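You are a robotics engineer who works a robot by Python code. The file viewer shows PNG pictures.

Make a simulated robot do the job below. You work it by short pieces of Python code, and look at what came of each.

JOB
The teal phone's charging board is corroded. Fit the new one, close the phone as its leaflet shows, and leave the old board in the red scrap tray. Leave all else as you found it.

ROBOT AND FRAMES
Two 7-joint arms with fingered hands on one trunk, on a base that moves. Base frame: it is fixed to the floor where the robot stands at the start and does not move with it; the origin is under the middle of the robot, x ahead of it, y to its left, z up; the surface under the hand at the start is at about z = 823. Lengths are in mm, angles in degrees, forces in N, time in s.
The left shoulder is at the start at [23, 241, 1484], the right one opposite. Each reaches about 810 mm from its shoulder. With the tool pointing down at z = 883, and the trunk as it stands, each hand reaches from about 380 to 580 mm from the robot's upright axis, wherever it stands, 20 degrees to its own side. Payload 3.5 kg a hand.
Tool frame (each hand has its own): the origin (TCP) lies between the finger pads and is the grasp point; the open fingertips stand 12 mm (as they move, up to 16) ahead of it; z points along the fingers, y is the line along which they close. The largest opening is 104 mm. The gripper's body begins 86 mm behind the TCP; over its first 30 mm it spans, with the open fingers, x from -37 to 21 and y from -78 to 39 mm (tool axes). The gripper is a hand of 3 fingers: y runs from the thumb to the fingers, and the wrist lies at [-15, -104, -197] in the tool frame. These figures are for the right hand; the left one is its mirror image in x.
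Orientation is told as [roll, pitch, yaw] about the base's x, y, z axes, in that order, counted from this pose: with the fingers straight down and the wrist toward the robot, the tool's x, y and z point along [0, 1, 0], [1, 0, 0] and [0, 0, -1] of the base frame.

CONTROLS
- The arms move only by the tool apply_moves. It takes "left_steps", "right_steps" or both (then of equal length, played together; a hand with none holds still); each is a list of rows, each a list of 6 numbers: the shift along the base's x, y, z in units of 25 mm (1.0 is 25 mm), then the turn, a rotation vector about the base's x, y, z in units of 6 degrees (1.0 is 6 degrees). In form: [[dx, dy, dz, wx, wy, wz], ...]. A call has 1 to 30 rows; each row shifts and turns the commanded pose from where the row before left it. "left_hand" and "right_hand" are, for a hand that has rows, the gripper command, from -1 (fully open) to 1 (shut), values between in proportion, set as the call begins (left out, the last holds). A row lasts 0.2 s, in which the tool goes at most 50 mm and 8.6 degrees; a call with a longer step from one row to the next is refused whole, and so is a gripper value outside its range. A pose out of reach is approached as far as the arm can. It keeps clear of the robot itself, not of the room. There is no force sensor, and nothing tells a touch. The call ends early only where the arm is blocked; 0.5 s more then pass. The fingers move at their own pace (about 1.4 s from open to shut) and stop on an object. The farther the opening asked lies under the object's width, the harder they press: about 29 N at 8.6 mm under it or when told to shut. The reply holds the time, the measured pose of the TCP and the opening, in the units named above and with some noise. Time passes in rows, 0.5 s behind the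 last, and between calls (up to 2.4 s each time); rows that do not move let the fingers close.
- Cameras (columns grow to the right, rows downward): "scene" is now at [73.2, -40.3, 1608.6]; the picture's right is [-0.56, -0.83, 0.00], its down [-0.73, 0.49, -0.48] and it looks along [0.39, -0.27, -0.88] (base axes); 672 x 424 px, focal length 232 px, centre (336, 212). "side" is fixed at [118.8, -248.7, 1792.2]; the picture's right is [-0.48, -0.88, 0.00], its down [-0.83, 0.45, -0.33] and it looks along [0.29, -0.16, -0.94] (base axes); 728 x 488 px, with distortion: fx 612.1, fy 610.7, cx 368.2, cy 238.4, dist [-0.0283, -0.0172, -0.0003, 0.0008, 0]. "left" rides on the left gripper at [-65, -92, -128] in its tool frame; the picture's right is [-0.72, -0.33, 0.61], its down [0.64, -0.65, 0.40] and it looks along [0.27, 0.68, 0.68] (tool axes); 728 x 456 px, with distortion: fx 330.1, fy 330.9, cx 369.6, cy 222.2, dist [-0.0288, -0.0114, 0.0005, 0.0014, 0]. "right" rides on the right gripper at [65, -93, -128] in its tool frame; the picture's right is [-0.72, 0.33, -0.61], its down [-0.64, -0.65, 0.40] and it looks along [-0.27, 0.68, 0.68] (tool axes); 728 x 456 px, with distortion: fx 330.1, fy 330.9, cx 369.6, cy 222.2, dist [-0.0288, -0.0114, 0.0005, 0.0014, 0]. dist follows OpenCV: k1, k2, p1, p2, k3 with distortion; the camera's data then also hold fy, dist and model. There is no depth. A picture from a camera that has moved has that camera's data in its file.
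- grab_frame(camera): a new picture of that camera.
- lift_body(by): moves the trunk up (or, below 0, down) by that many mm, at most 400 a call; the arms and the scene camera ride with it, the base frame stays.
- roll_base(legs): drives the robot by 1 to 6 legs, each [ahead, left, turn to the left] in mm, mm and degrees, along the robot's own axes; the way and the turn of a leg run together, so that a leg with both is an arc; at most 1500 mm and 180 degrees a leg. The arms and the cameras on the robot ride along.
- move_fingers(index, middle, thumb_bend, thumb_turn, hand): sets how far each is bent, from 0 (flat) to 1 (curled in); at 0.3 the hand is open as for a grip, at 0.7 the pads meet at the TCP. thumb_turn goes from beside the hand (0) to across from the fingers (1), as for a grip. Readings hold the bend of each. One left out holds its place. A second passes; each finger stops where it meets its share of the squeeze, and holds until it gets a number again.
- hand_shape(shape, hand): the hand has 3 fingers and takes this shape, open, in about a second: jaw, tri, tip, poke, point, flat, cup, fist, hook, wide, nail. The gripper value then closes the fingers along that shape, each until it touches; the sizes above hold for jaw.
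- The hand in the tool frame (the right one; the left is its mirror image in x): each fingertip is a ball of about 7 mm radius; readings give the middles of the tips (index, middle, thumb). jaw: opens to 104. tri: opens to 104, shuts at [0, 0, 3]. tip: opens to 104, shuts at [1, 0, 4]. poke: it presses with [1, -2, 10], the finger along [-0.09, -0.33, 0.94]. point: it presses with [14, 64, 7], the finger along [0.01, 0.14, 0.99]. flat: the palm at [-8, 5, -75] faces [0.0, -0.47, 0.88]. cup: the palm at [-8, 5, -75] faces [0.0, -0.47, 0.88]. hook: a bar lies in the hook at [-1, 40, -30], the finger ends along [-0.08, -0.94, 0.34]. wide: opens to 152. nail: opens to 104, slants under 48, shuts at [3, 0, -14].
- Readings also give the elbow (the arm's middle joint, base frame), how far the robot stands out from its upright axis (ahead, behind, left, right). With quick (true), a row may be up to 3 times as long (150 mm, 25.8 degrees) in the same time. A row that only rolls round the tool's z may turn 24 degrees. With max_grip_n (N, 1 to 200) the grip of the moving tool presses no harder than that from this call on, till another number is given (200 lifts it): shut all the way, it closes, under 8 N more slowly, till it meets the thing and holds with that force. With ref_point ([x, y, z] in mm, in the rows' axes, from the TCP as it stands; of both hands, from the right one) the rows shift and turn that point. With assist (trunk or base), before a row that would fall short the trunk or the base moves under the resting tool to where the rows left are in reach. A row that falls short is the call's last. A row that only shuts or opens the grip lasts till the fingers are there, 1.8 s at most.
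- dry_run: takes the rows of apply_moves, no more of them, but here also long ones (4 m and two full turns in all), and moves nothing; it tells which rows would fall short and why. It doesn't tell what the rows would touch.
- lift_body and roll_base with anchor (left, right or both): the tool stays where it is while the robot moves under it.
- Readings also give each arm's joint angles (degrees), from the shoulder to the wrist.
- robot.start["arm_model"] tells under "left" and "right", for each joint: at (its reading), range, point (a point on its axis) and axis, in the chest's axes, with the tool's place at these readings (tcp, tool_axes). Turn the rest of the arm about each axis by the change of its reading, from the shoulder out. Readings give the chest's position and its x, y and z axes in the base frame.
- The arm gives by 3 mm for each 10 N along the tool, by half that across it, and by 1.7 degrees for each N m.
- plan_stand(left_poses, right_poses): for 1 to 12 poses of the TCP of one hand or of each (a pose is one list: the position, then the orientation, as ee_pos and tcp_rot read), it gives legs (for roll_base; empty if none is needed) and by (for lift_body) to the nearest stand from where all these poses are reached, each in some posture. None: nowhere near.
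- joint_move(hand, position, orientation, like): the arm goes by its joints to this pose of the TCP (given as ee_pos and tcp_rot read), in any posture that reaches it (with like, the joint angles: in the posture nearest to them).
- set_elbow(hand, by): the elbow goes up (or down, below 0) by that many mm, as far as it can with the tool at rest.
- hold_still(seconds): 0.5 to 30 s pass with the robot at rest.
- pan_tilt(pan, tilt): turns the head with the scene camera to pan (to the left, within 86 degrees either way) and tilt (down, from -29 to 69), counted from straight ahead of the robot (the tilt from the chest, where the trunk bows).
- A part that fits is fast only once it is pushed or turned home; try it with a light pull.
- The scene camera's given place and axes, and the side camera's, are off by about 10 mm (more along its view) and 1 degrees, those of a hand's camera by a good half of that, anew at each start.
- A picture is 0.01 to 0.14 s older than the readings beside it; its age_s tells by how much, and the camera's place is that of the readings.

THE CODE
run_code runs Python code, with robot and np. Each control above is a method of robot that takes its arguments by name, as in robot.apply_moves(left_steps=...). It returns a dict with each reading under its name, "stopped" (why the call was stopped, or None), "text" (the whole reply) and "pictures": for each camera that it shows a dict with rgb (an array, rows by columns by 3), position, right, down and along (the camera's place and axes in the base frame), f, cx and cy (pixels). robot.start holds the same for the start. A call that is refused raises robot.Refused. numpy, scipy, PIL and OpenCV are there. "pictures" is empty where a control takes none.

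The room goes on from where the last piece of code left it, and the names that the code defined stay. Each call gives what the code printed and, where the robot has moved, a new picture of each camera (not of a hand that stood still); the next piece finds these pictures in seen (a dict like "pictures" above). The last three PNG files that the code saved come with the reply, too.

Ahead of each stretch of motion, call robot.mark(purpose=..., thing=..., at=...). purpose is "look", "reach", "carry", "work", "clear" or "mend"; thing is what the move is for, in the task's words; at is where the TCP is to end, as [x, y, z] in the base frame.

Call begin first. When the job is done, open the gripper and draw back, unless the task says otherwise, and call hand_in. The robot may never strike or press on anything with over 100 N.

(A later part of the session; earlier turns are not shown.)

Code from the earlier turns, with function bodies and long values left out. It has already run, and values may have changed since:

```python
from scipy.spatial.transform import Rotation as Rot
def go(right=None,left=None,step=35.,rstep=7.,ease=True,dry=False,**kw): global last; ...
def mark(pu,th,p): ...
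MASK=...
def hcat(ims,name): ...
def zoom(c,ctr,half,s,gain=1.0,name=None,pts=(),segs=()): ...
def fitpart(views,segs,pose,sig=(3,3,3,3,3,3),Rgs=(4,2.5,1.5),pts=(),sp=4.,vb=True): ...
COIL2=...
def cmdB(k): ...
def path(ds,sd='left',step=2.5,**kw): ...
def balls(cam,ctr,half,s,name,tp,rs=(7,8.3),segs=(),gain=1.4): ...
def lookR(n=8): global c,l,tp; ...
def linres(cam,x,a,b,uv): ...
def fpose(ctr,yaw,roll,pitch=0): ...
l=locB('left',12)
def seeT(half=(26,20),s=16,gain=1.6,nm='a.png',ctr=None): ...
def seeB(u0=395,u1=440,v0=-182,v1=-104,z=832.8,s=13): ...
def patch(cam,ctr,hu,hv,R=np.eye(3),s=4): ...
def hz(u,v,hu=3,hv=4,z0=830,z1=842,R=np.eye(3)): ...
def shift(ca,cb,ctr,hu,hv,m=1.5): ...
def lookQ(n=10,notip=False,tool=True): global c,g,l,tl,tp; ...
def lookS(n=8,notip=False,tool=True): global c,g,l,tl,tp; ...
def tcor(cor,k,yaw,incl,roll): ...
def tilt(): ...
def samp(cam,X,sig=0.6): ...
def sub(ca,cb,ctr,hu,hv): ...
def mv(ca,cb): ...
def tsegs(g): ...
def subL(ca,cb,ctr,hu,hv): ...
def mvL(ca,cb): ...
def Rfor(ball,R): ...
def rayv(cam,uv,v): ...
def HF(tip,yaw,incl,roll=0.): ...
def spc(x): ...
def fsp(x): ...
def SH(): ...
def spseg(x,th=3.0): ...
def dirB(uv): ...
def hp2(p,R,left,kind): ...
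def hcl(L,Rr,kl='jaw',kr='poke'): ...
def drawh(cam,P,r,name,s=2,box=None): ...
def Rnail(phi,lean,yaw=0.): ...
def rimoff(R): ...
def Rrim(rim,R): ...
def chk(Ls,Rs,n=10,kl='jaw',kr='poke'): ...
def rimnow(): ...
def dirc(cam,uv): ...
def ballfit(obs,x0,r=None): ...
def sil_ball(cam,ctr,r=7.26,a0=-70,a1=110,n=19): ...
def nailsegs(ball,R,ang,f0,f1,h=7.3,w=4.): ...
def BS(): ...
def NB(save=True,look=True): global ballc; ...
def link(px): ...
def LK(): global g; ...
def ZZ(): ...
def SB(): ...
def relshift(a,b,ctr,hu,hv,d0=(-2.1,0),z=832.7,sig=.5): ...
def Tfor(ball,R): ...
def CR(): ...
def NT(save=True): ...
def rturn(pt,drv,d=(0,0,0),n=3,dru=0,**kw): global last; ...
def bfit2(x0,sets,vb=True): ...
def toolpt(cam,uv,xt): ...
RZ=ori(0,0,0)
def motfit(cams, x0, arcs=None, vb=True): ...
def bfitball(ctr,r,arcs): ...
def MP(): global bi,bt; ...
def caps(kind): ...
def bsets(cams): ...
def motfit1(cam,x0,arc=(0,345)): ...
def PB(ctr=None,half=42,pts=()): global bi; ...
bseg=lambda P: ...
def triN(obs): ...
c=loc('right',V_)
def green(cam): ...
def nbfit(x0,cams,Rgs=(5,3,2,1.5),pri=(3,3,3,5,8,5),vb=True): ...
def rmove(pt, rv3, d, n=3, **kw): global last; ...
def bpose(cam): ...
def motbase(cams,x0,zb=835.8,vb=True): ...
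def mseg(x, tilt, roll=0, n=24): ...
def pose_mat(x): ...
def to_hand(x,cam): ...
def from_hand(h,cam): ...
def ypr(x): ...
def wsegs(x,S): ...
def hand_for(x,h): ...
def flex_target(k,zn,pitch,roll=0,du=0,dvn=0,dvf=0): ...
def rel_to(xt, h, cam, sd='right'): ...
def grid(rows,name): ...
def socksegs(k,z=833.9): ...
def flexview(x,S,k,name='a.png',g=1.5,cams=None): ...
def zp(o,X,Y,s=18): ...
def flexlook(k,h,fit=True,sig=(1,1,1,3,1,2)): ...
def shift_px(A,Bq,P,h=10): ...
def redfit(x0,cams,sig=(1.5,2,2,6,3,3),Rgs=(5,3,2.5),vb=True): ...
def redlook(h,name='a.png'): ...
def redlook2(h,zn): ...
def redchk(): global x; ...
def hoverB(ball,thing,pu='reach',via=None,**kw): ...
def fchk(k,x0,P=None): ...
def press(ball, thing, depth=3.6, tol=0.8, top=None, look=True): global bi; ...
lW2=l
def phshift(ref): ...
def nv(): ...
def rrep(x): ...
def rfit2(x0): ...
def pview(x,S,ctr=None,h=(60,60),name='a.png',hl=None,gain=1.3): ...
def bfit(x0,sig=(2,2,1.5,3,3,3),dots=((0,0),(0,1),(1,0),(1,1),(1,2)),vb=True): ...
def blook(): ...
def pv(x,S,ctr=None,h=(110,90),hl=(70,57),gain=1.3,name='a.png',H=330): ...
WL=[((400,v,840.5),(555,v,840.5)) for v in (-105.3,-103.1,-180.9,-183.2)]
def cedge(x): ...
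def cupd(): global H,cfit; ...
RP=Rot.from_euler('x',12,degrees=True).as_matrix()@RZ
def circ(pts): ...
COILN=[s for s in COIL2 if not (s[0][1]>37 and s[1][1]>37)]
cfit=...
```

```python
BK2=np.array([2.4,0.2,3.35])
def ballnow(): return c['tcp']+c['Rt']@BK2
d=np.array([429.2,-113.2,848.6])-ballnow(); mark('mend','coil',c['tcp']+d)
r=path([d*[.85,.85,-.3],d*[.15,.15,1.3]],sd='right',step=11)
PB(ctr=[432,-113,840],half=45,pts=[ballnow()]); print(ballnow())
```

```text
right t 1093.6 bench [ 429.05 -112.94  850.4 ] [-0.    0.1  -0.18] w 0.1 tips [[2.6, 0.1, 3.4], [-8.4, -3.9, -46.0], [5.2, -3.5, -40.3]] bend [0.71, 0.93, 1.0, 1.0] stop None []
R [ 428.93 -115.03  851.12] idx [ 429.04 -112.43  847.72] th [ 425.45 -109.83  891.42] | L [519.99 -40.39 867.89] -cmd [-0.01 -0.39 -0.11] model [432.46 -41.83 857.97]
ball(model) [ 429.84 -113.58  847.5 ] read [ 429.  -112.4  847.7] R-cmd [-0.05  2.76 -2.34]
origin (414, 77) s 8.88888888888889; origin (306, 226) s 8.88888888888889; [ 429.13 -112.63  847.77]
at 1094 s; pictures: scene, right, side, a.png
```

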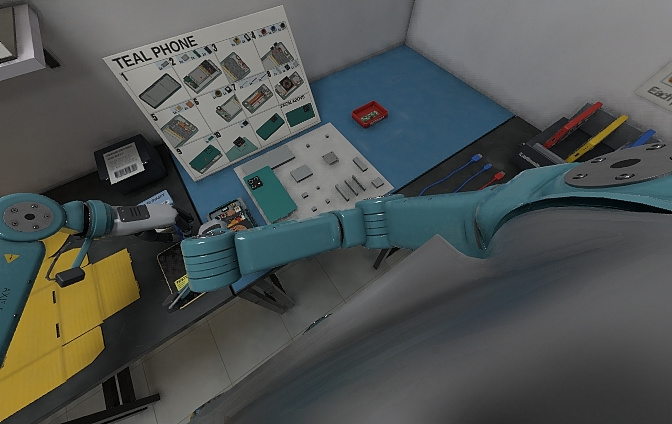

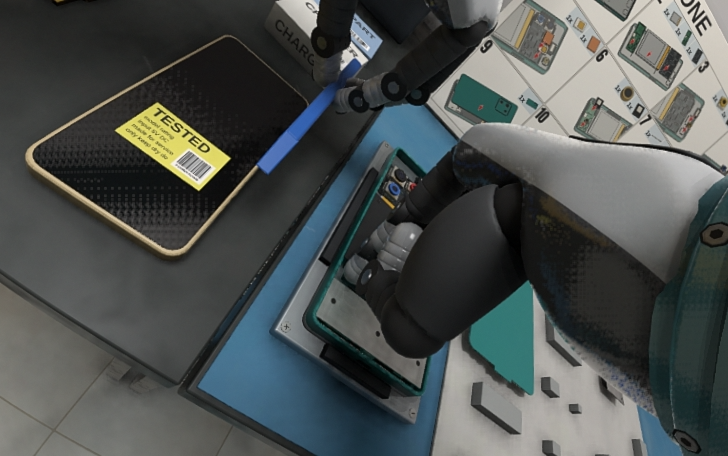

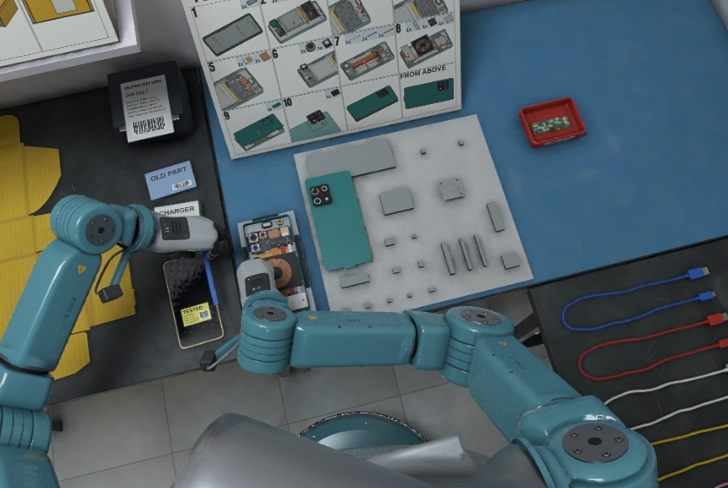

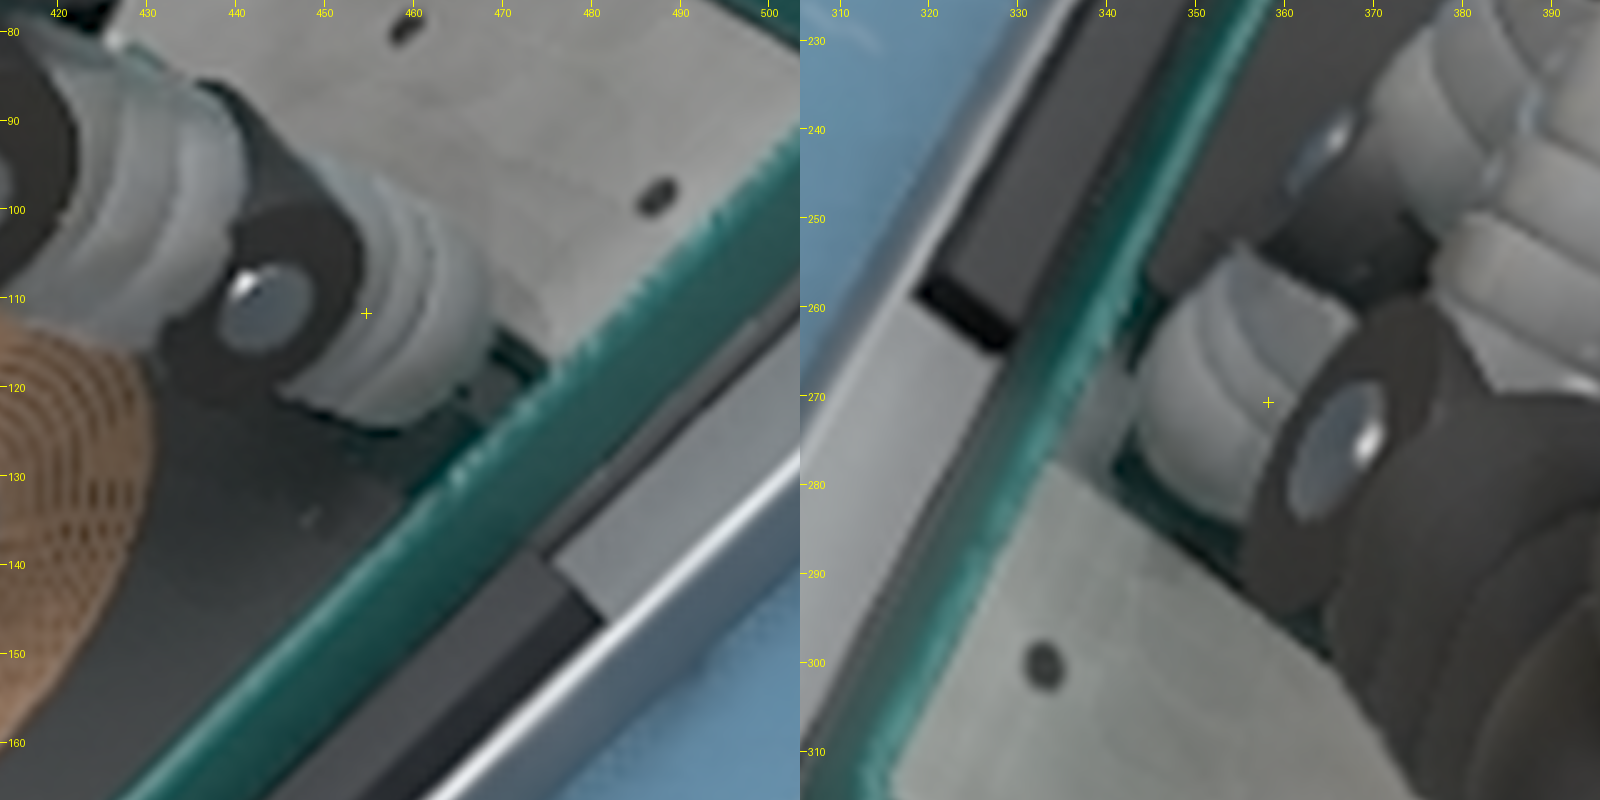

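```python
d=np.array([428.8,-123.5,844.4])-ballnow()
r=path([d*[1,.8,.1],d*[0,.2,.9]],sd='right',step=3.5)
PB(ctr=[432,-120,840],half=45,pts=[ballnow()]); print(ballnow())
cfit=fitpart([(c,MASK['right']),(l,MASK['left'])],COILN,cfit,sig=(1,1,1,2,2,2),Rgs=(2.5,1.5)); print(ypr(cfit)); cedge(cfit)
```

```text
right t 1094.9 bench [ 429.03 -126.18  849.9 ] [ 0.1   0.1  -0.18] w 0.1 tips [[2.6, 0.1, 3.4], [-8.4, -3.9, -46.0], [5.2, -3.5, -40.3]] bend [0.71, 0.93, 1.0, 1.0] stop None []
R [ 428.46 -126.5   849.52] idx [ 428.56 -123.89  846.13] th [ 425.05 -121.32  889.83] | L [520.08 -40.34 868.  ] -cmd [ 0.08 -0.34 -0.  ] model [432.54 -41.78 858.1 ]
ball(model) [ 429.37 -125.04  845.9 ] read [ 428.6 -123.9  846.1] R-cmd [-0.19  2.17 -0.57]
origin (408, 72) s 8.88888888888889; origin (302, 220) s 8.88888888888889; [ 428.66 -124.09  846.18]
pose [ 466.37 -142.27  839.95    1.81   -0.29   -0.39] n [32, 139] med 0.13 sd [0.04 0.1  0.08 0.11 0.14 0.12]
[-0.4  -0.28  1.81]
bottom corners [[436.08, -179.24, 837.12], [496.18, -179.66, 837.42], [436.58, -104.78, 839.48], [496.68, -105.2, 839.77]]
at 1095 s; pictures: scene, right, side, a.png
```

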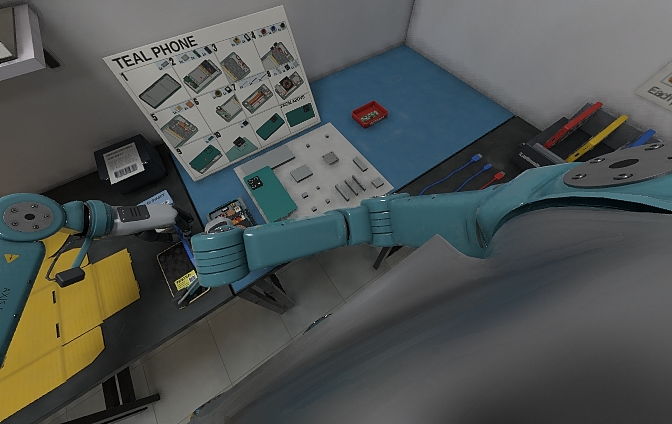

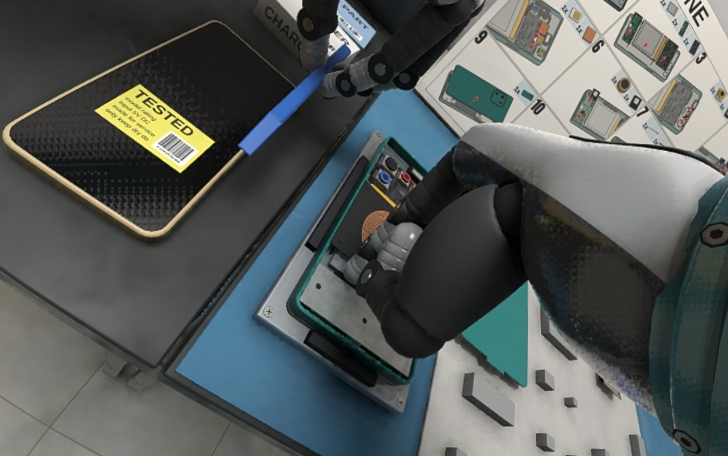

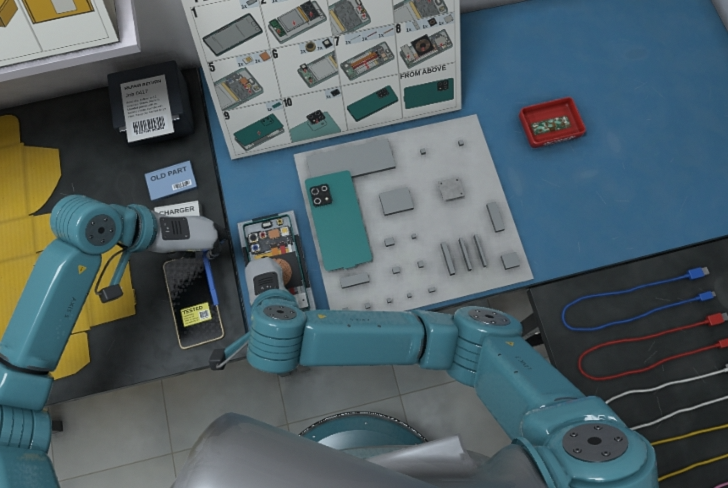

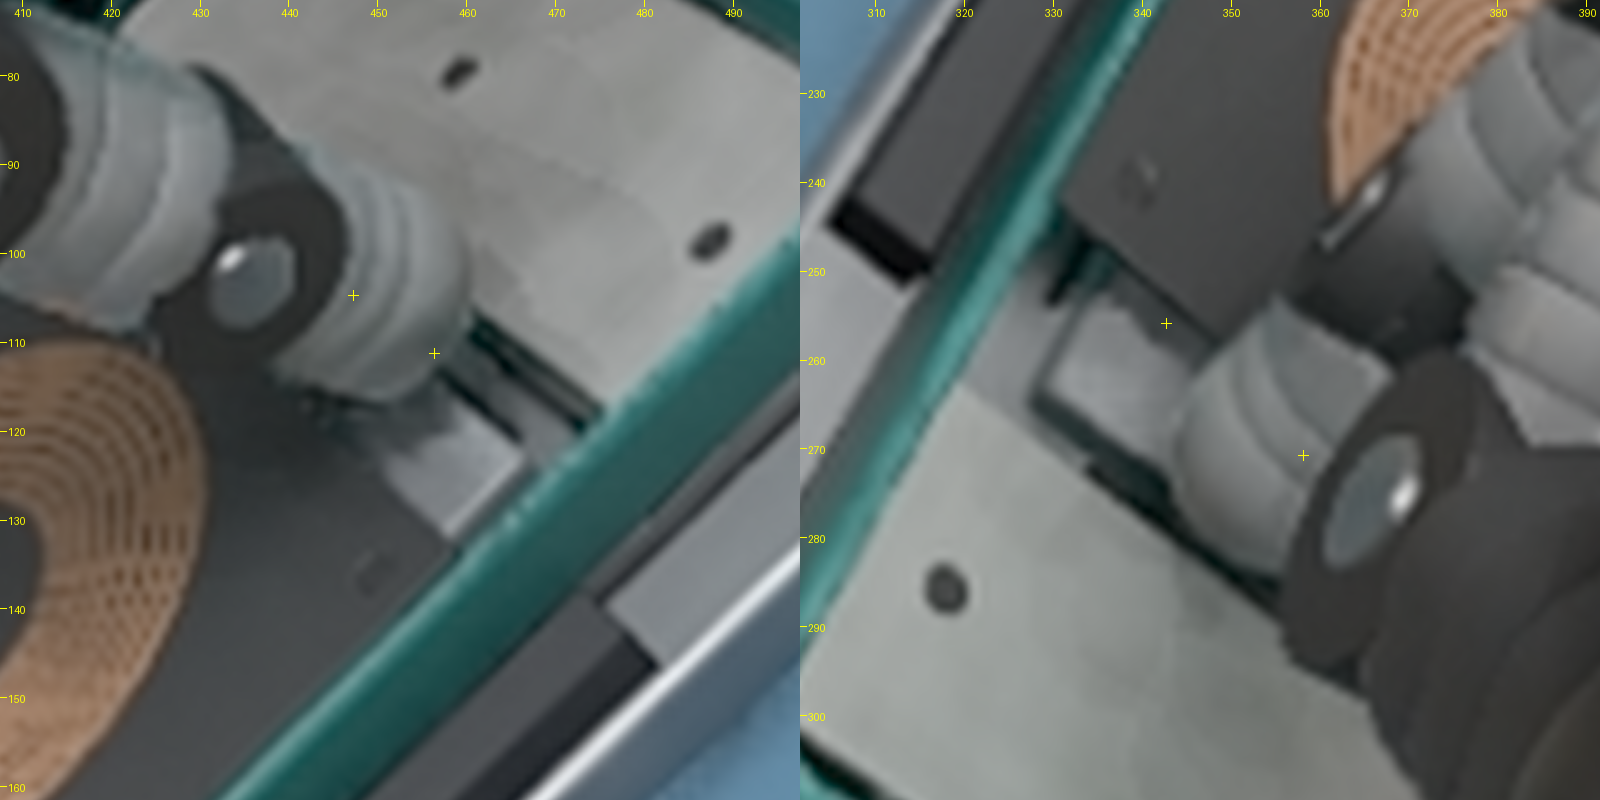

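```python
r=path([(0.7,0.3,-1.8),(1.9,-2.4,0)],sd='right',step=1.1)
PB(ctr=[432,-120,840],half=45,pts=[]); print(ballnow())
cfit=fitpart([(c,MASK['right']),(l,MASK['left'])],COILN,cfit+[.5,-.4,-.5,-.8,0,0],sig=(2,2,2,2,2,2),Rgs=(4,2.5,1.5)); print(ypr(cfit)); cedge(cfit)
pv(cfit,COIL2,gain=1.7,hl=(90,74),h=(100,90),H=380,name='b.png')
```

```text
right t 1096.2 bench [ 430.91 -126.62  847.5 ] [ 0.1   0.1  -0.18] w 0.1 tips [[2.6, 0.1, 3.4], [-8.4, -3.9, -46.0], [5.2, -3.5, -40.3]] bend [0.71, 0.93, 1.0, 1.0] stop None []
R [ 430.96 -127.85  848.46] idx [ 431.06 -125.25  845.06] th [ 427.55 -122.69  888.77] | L [520.02 -40.57 867.73] -cmd [ 0.02 -0.57 -0.27] model [432.48 -42.02 857.83]
ball(model) [ 431.87 -126.39  844.84] read [ 431.1 -125.2  845.1] R-cmd [-0.28  2.91  0.17]
origin (408, 72) s 8.88888888888889; origin (299, 221) s 8.88888888888889; [ 431.16 -125.45  845.11]
pose [ 466.39 -142.17  840.06    1.91   -0.08   -0.33] n [34, 131] med 0.11 sd [0.04 0.09 0.08 0.11 0.15 0.12]
[-0.34 -0.08  1.91]
bottom corners [[436.12, -179.18, 837.28], [496.22, -179.53, 837.36], [436.55, -104.72, 839.76], [496.65, -105.07, 839.84]]
origin (310, 67) s 5.135135135135135; origin (290, 157) s 4.222222222222222;
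at 1096 s; pictures: scene, side, a.png, b.png
```

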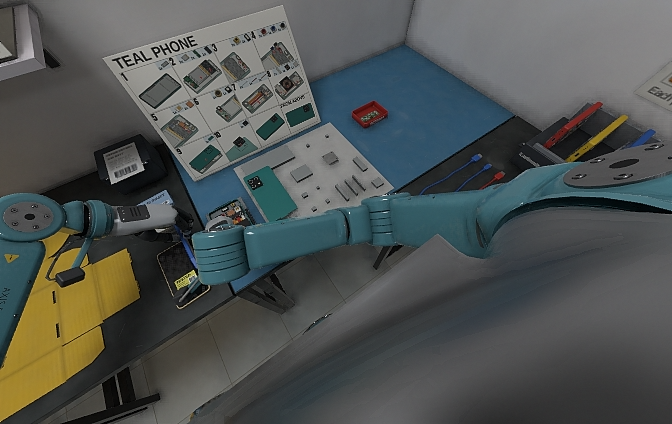

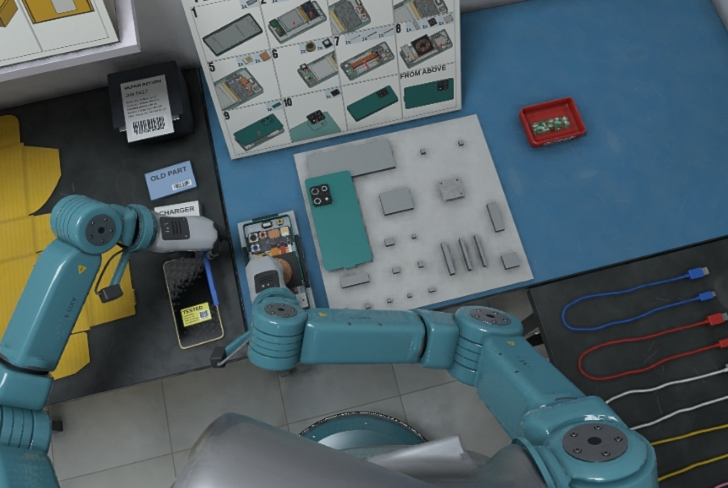

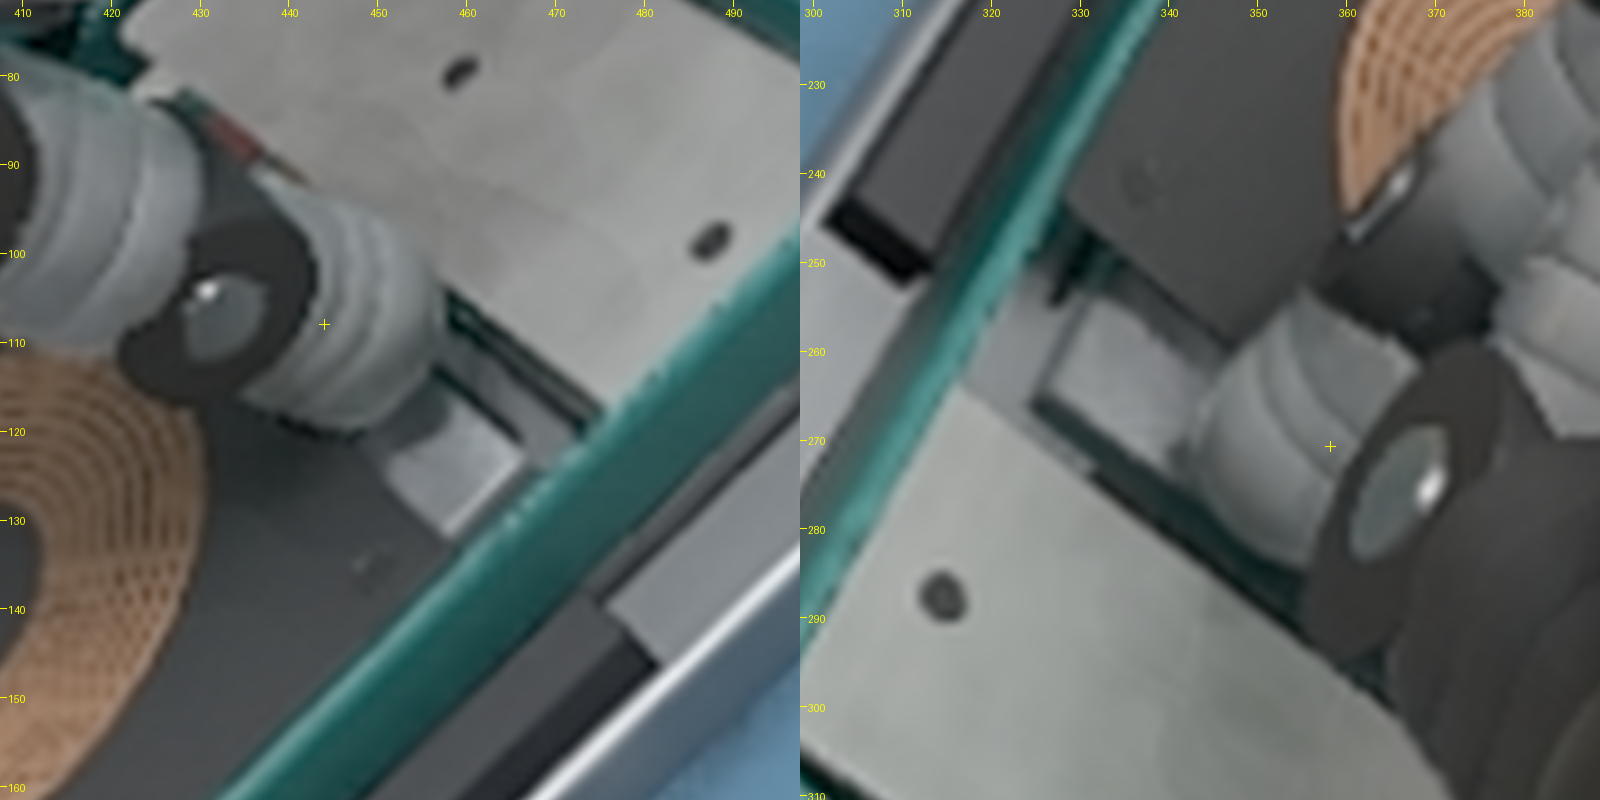

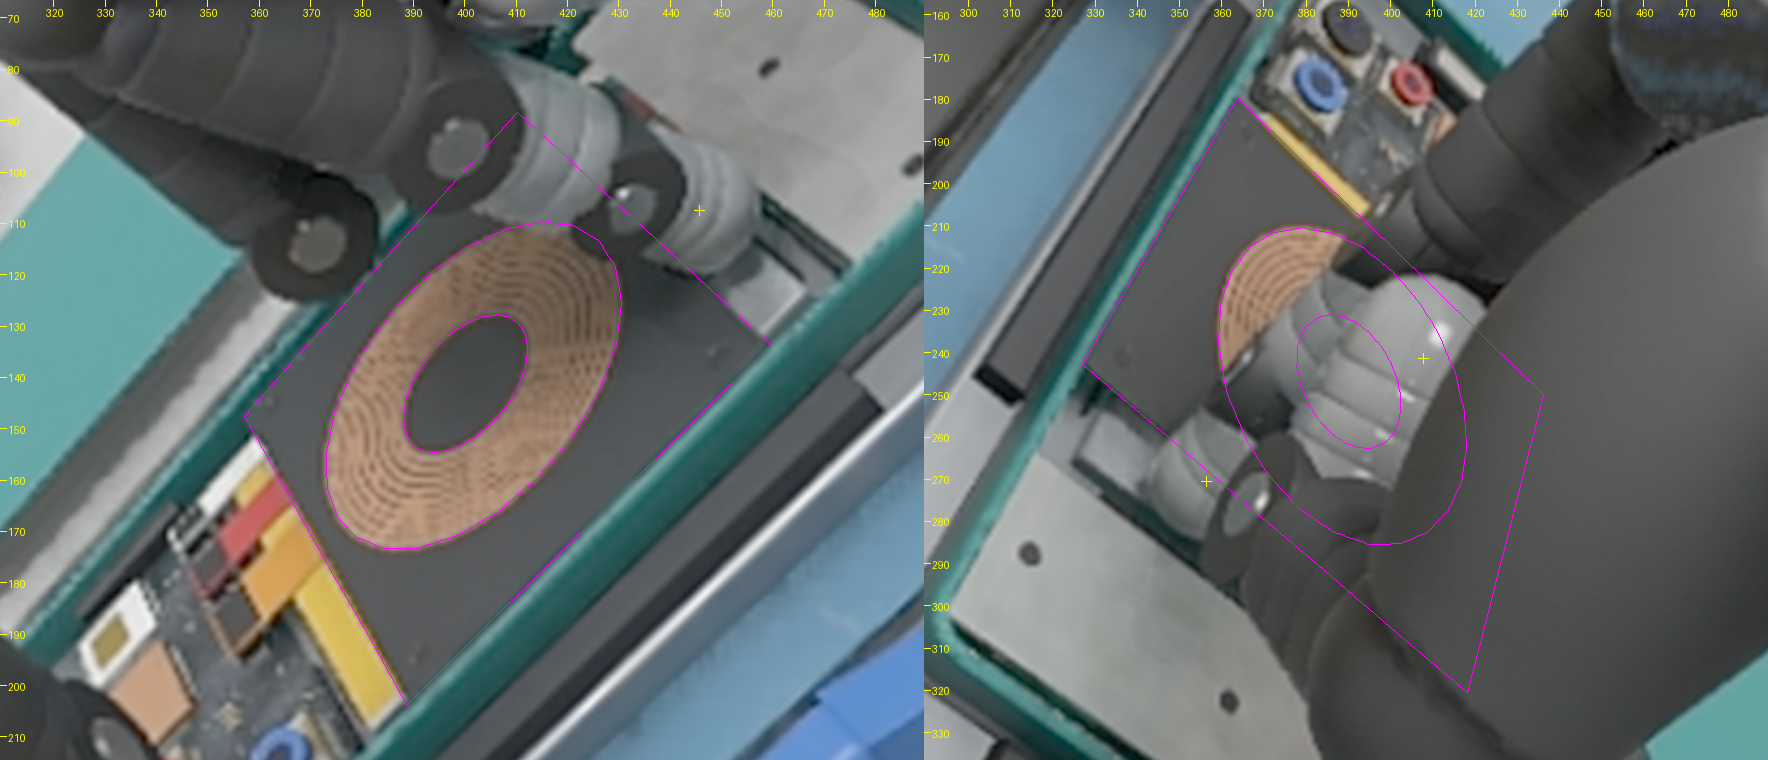

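```python
r=path([(1.3,-1.8,-0.2)],sd='right',step=1.1)
PB(ctr=[432,-120,840],half=45,pts=[]); print(ballnow())
cfit=fitpart([(c,MASK['right']),(l,MASK['left'])],COILN,cfit+[.5,-.4,-.5,-.8,0,0],sig=(2,2,2,2,2,2),Rgs=(4,2.5,1.5)); print(ypr(cfit)); cedge(cfit)
pv(cfit,COIL2,gain=1.7,hl=(90,74),h=(100,90),H=380,name='b.png')
```

```text
right t 1096.9 bench [ 433.42 -127.92  848.  ] [ 0.1   0.2  -0.18] w 0.1 tips [[2.6, 0.1, 3.4], [-8.4, -3.9, -46.0], [5.2, -3.5, -40.3]] bend [0.71, 0.93, 1.0, 1.0] stop None []
R [ 432.07 -129.23  847.83] idx [ 432.17 -126.63  844.43] th [ 428.65 -124.07  888.14] | L [520.02 -40.5  867.78] -cmd [ 0.02 -0.5  -0.22] model [432.48 -41.95 857.89]
ball(model) [ 432.98 -127.77  844.21] read [ 432.2 -126.6  844.4] R-cmd [-0.47  3.33 -0.26]
origin (408, 72) s 8.88888888888889; origin (297, 221) s 8.88888888888889; [ 432.27 -126.83  844.48]
pose [ 467.77 -142.46  840.11    1.93   -0.07   -1.15] n [34, 135] med 0.13 sd [0.04 0.08 0.07 0.11 0.14 0.12]
[-1.15 -0.05  1.93]
bottom corners [[436.99, -179.03, 837.33], [497.07, -180.24, 837.38], [438.48, -104.59, 839.85], [498.57, -105.8, 839.9]]
origin (308, 68) s 5.135135135135135; origin (290, 155) s 4.222222222222222;
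at 1097 s; pictures: scene, side, a.png, b.png
```

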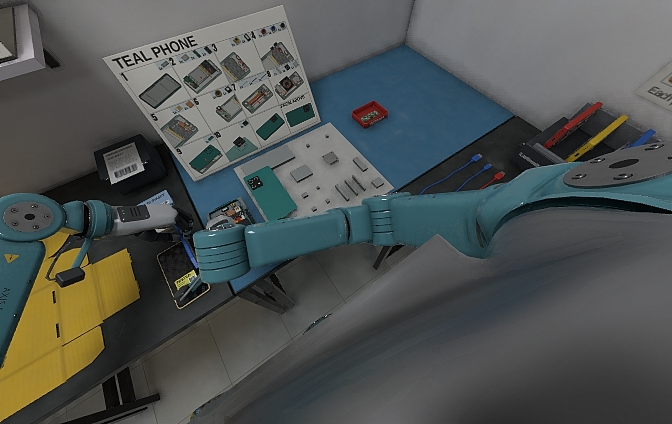

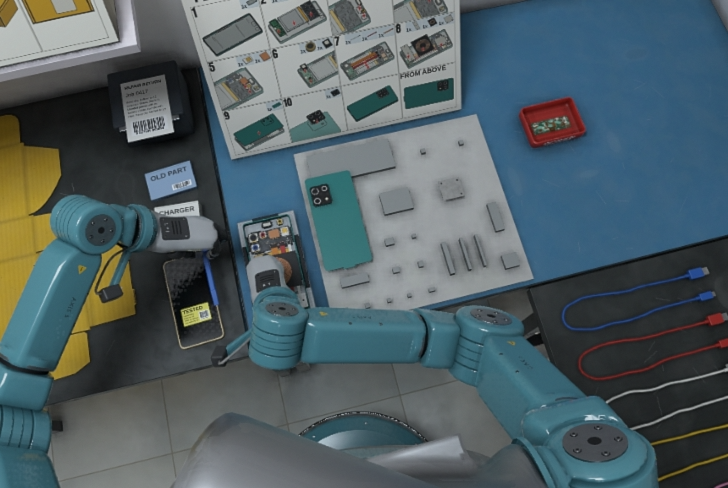

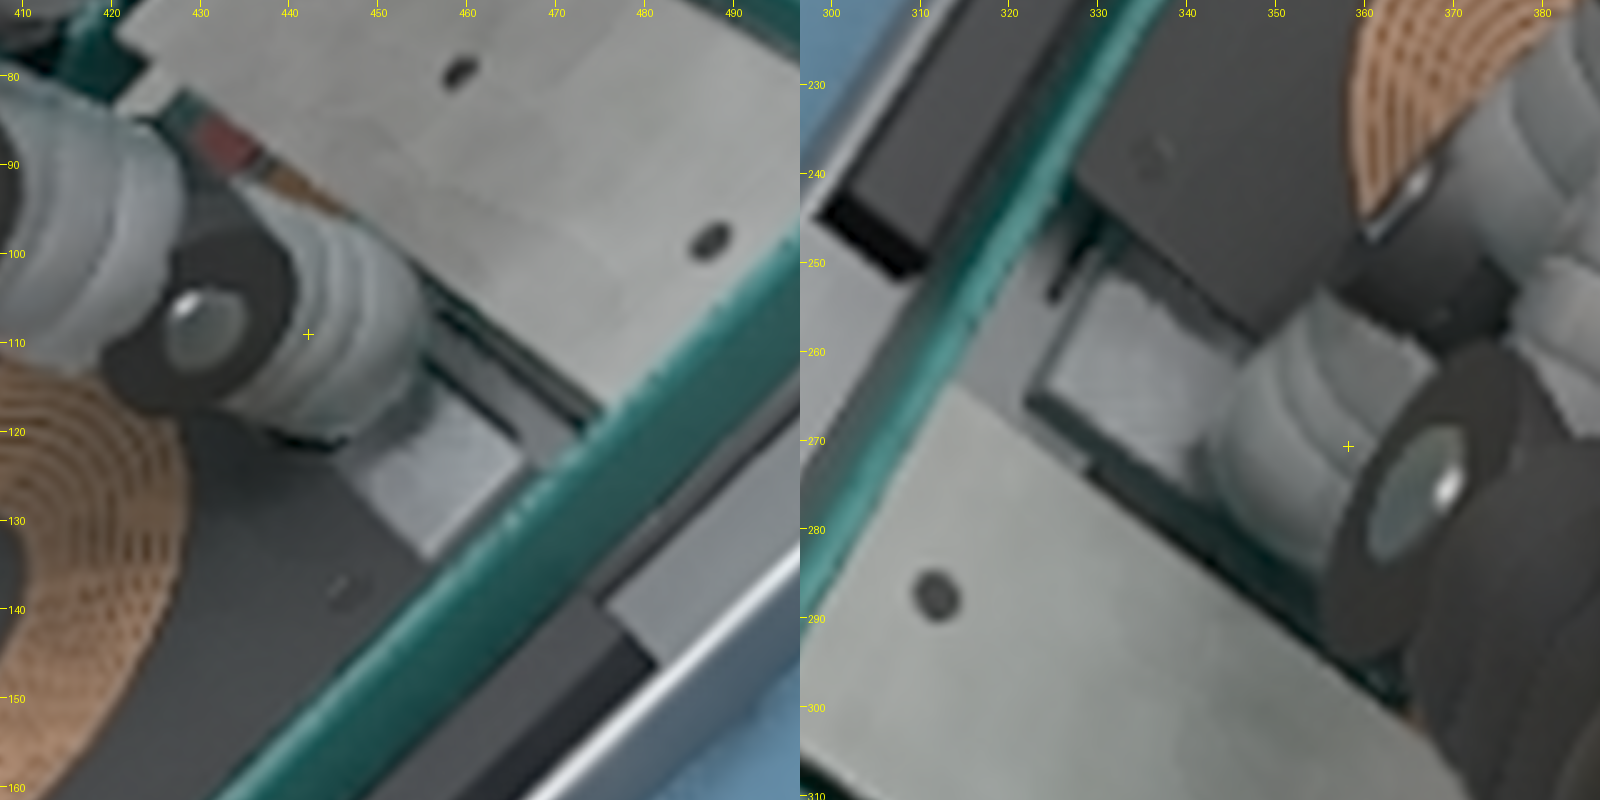

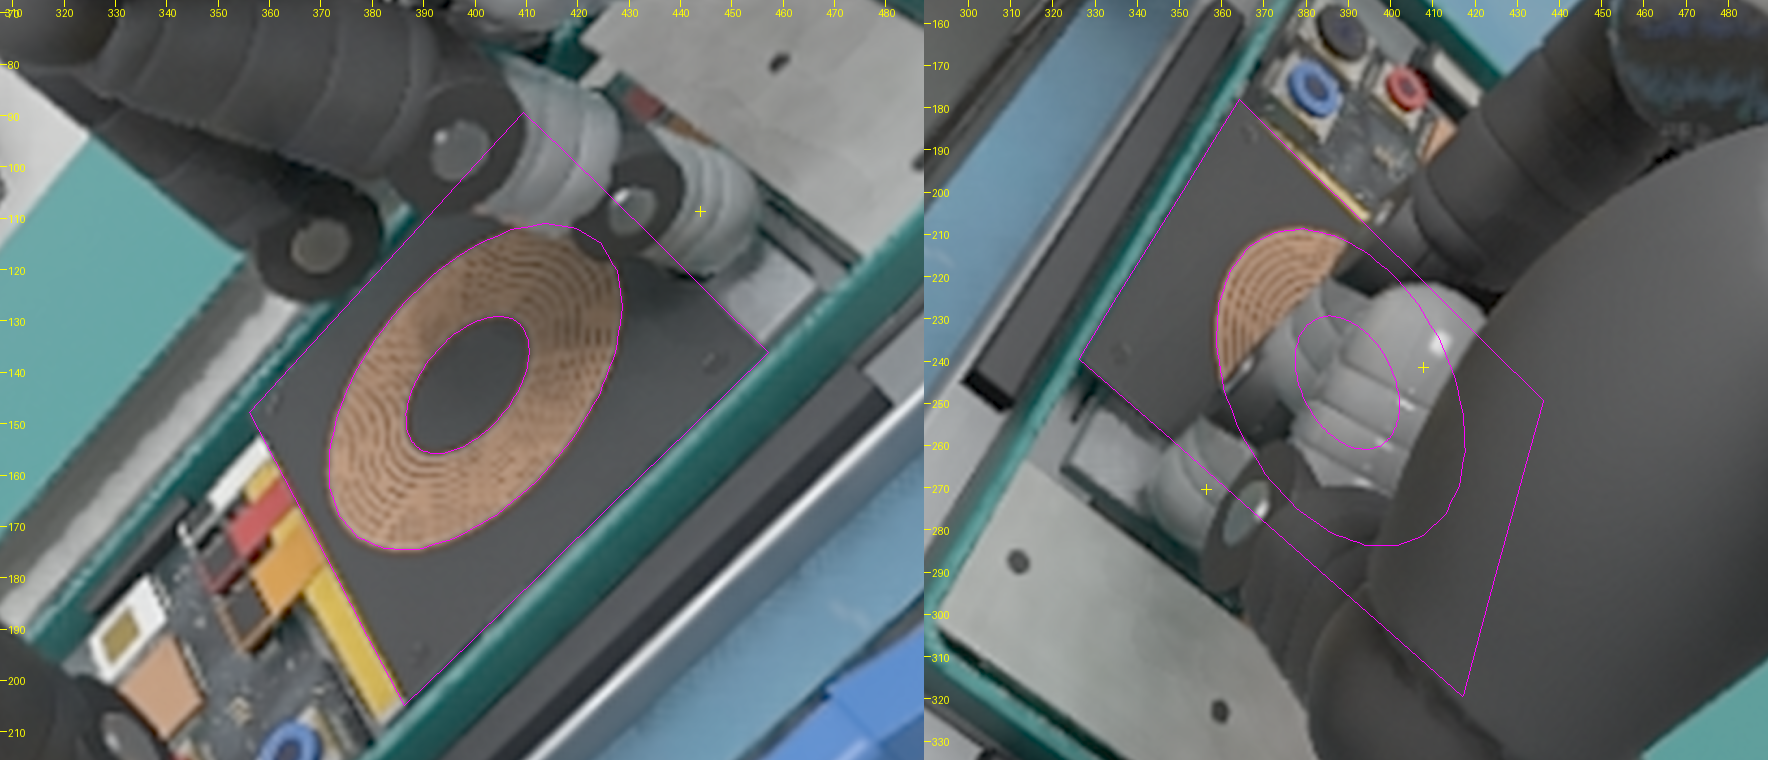

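```python
p0,Rr0=cmdB('right'); off=c['tcp']-p0
Tt=np.array([506,-114,850.])-RP@BK2-np.array([.3,1.8,0]); mark('mend','coil',Tt)
print(hcl(cmdB('left'),(Tt-[0,0,6],RP),'jaw','poke'),hcl(cmdB('left'),(Tt-[0,0,6],RZ),'jaw','poke'))
RP2=Rot.from_euler('x',15,degrees=True).as_matrix()@RZ
print(hcl(cmdB('left'),(Tt-[0,0,6],RP2),'jaw','poke'))
Rh=Rot.from_euler('x',8,degrees=True).as_matrix()@RZ
chk([cmdB('left')]*3,[cmdB('right'),(np.array([465,-128,857.]),Rh),(Tt,RP)],4,'jaw','poke')
```

```text
(30, array([529., -69., 912.]), array([ 532., -121.,  902.])) (16, array([527., -68., 935.]), array([ 532., -107.,  937.]))
(33, array([529., -69., 912.]), array([ 532., -124.,  902.]))
[(45, 837, 856), (41, 840, 856), (39, 843, 856), (37, 846, 856), (37, 846, 856), (33, 845, 856), (32, 843, 856), (30, 842, 856)]
at 1097 s; pictures: none, as the robot has not moved
```

```python
r=go(right=[(p0+[-1.5,0,1.5],Rr0),(p0+[2,1,8],Rr0),(np.array([470,-126,858.]),Rh),(Tt+[-2,0,2],RP),(Tt,RP)],step=14)
PB(ctr=[502,-114,840],half=50,pts=[]); print(ballnow())
cfit=fitpart([(c,MASK['right']),(l,MASK['left'])],COILN,cfit,sig=(1,1,1,2,2,2),Rgs=(2.5,1.5)); print(ypr(cfit)); cedge(cfit)
```

```text
right t 1098.9 bench [ 505.41 -114.98  853.6 ] [12.1   0.   -0.28] w 0.1 tips [[2.6, 0.1, 3.4], [-8.4, -3.9, -46.0], [5.2, -3.5, -40.3]] bend [0.71, 0.93, 1.0, 1.0] stop None []
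R [ 505.64 -116.12  854.32] idx [ 505.76 -112.87  851.54] th [ 502.2  -119.48  894.82] | L [519.98 -40.49 867.91] -cmd [-0.02 -0.49 -0.09] model [432.45 -41.95 857.98]
ball(model) [ 506.56 -113.94  851.09] read [ 505.8 -112.9  851.5] R-cmd [0.14 2.72 1.54]
origin (329, 152) s 8.0; origin (297, 236) s 8.0; [ 505.86 -113.08  851.55]
pose [ 467.97 -142.93  839.79    1.7    -0.11   -1.  ] n [58, 142] med 0.14 sd [0.03 0.07 0.07 0.1  0.13 0.1 ]
[-1.  -0.1  1.7]
bottom corners [[437.29, -179.59, 837.13], [497.38, -180.63, 837.24], [438.58, -105.13, 839.34], [498.67, -106.18, 839.44]]
at 1099 s; pictures: scene, right, side, a.png
```

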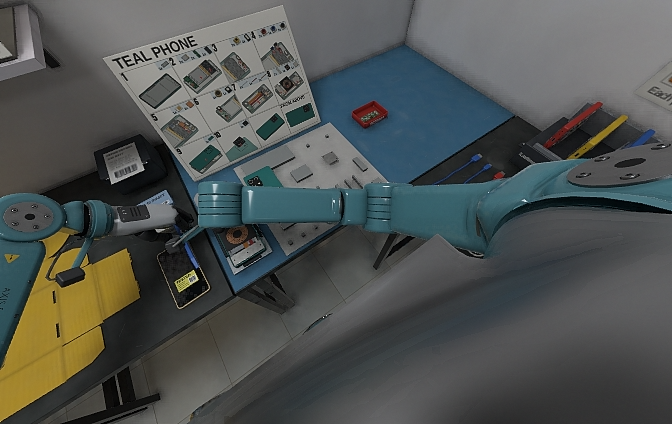

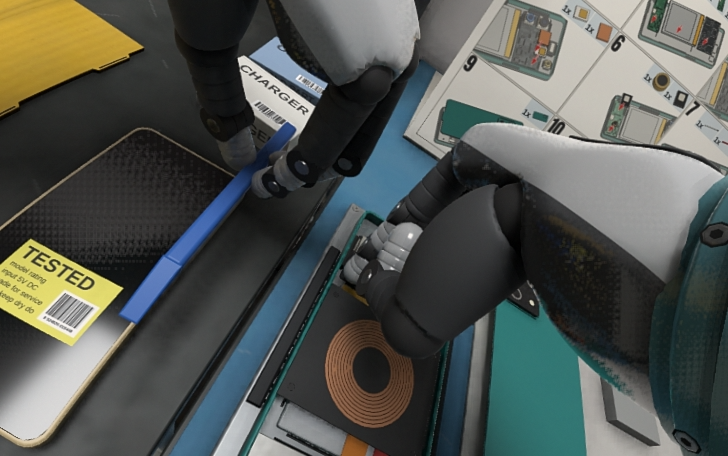

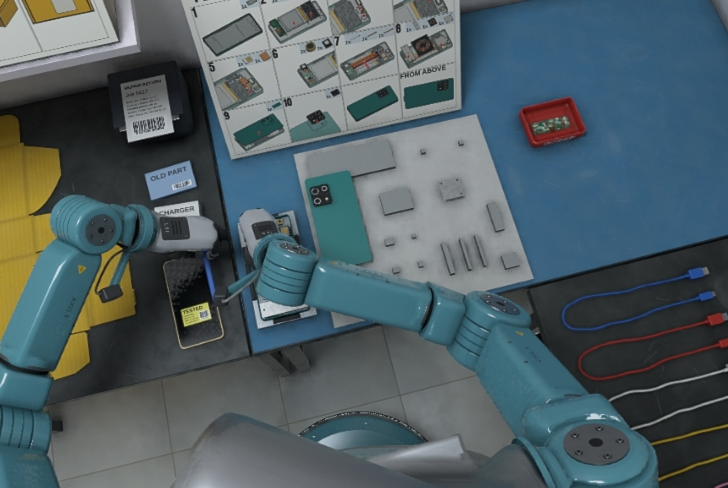

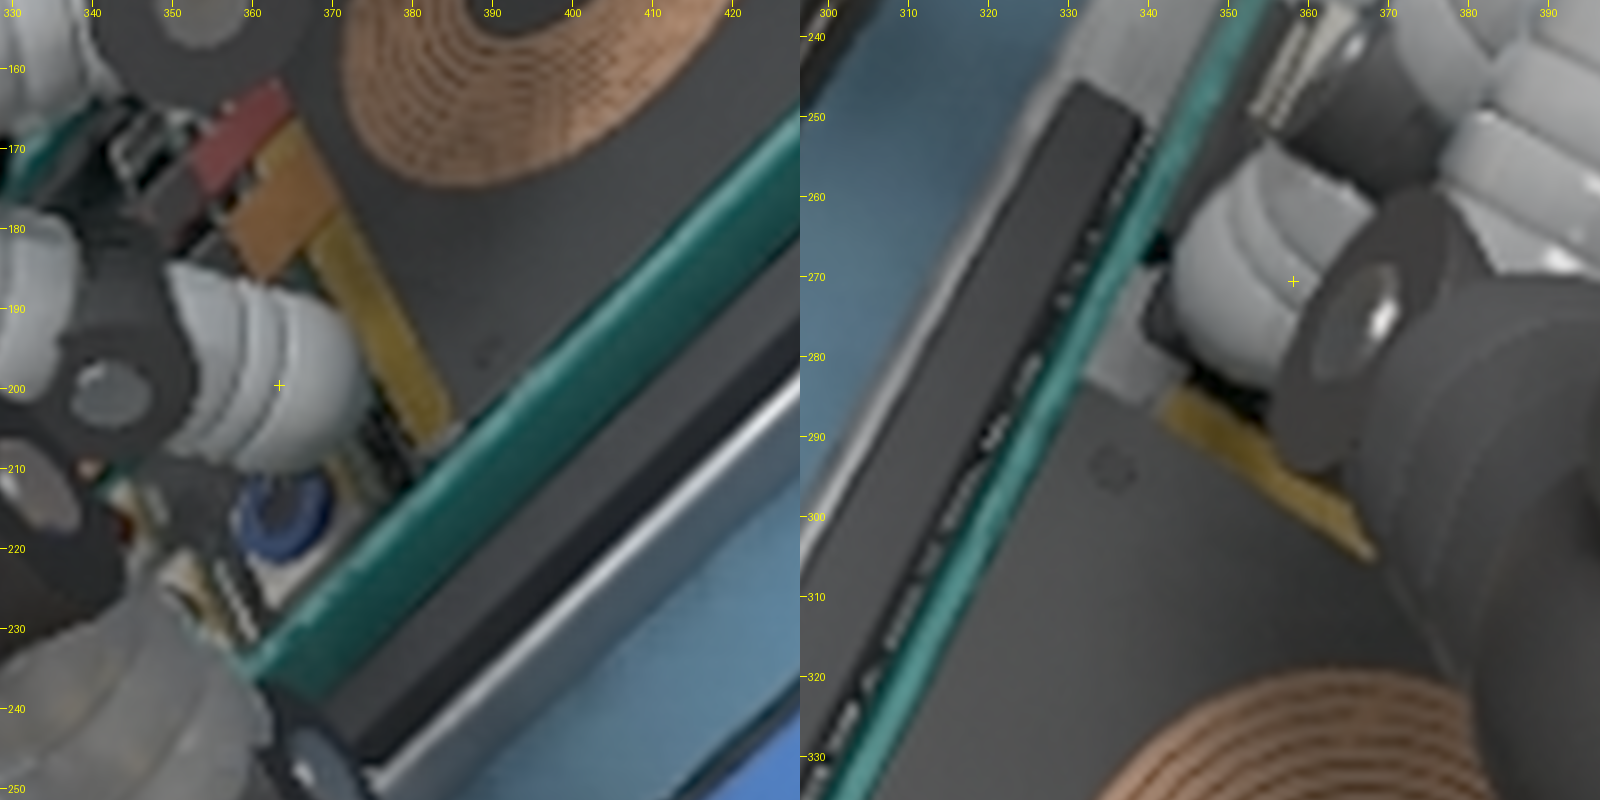

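```python
r=path([(-0.8,-0.3,-4.5),(-0.1,0,-2.4)],sd='right',step=2.3)
lookS(tool=False); b=ballnow(); print(b)
d=np.array([502.9,b[1]-1.7,844.6])-b; print(d)
if abs(d[2])<2:
    r=path([(0,0,d[2]),(d[0],d[1],0)],sd='right',step=1.4)
PB(ctr=[502,-114,840],half=50,pts=[]); print(ballnow())
cfit=fitpart([(c,MASK['right']),(l,MASK['left'])],COILN,cfit+[-.5,-.2,-.5,-.8,0,.5],sig=(2,2,2,2,2,2),Rgs=(4,2.5,1.5)); print(ypr(cfit)); cedge(cfit)
pv(cfit,COIL2,gain=1.7,hl=(90,74),h=(110,100),H=380,name='b.png')
```

```text
right t 1099.9 bench [ 506.25 -116.21  845.3 ] [12.1   0.   -0.38] w 0.1 tips [[2.6, 0.1, 3.4], [-8.4, -3.9, -46.0], [5.2, -3.5, -40.3]] bend [0.71, 0.93, 1.0, 1.0] stop None []
R [ 505.6  -117.4   845.07] idx [ 505.71 -114.15  842.3 ] th [ 502.11 -120.76  885.57] | L [520.04 -40.39 867.82] -cmd [ 0.04 -0.39 -0.18] model [432.51 -41.86 857.88]
[ 505.81 -114.36  842.3 ]
[-2.91 -1.7   2.3 ]
R [ 505.6  -117.4   845.07] idx [ 505.71 -114.15  842.29] th [ 502.11 -120.76  885.57] | L [520.04 -40.4  867.81] -cmd [ 0.04 -0.4  -0.19] model [432.51 -41.87 857.88]
ball(model) [ 506.51 -115.22  841.84] read [ 505.7 -114.1  842.3] R-cmd [ 1.    1.74 -0.81]
origin (329, 151) s 8.0; origin (302, 227) s 8.0; [ 505.81 -114.36  842.3 ]
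pose [ 468.1  -143.2   839.6     1.49    0.14   -0.98] n [56, 134] med 0.17 sd [0.03 0.07 0.08 0.1  0.14 0.09]
[-0.98  0.16  1.49]
bottom corners [[437.41, -179.88, 837.22], [497.5, -180.91, 837.05], [438.69, -105.41, 839.15], [498.78, -106.44, 838.99]]
origin (308, 69) s 5.135135135135135; origin (269, 264) s 3.8;
at 1100 s; pictures: scene, right, side, a.png, b.png
```

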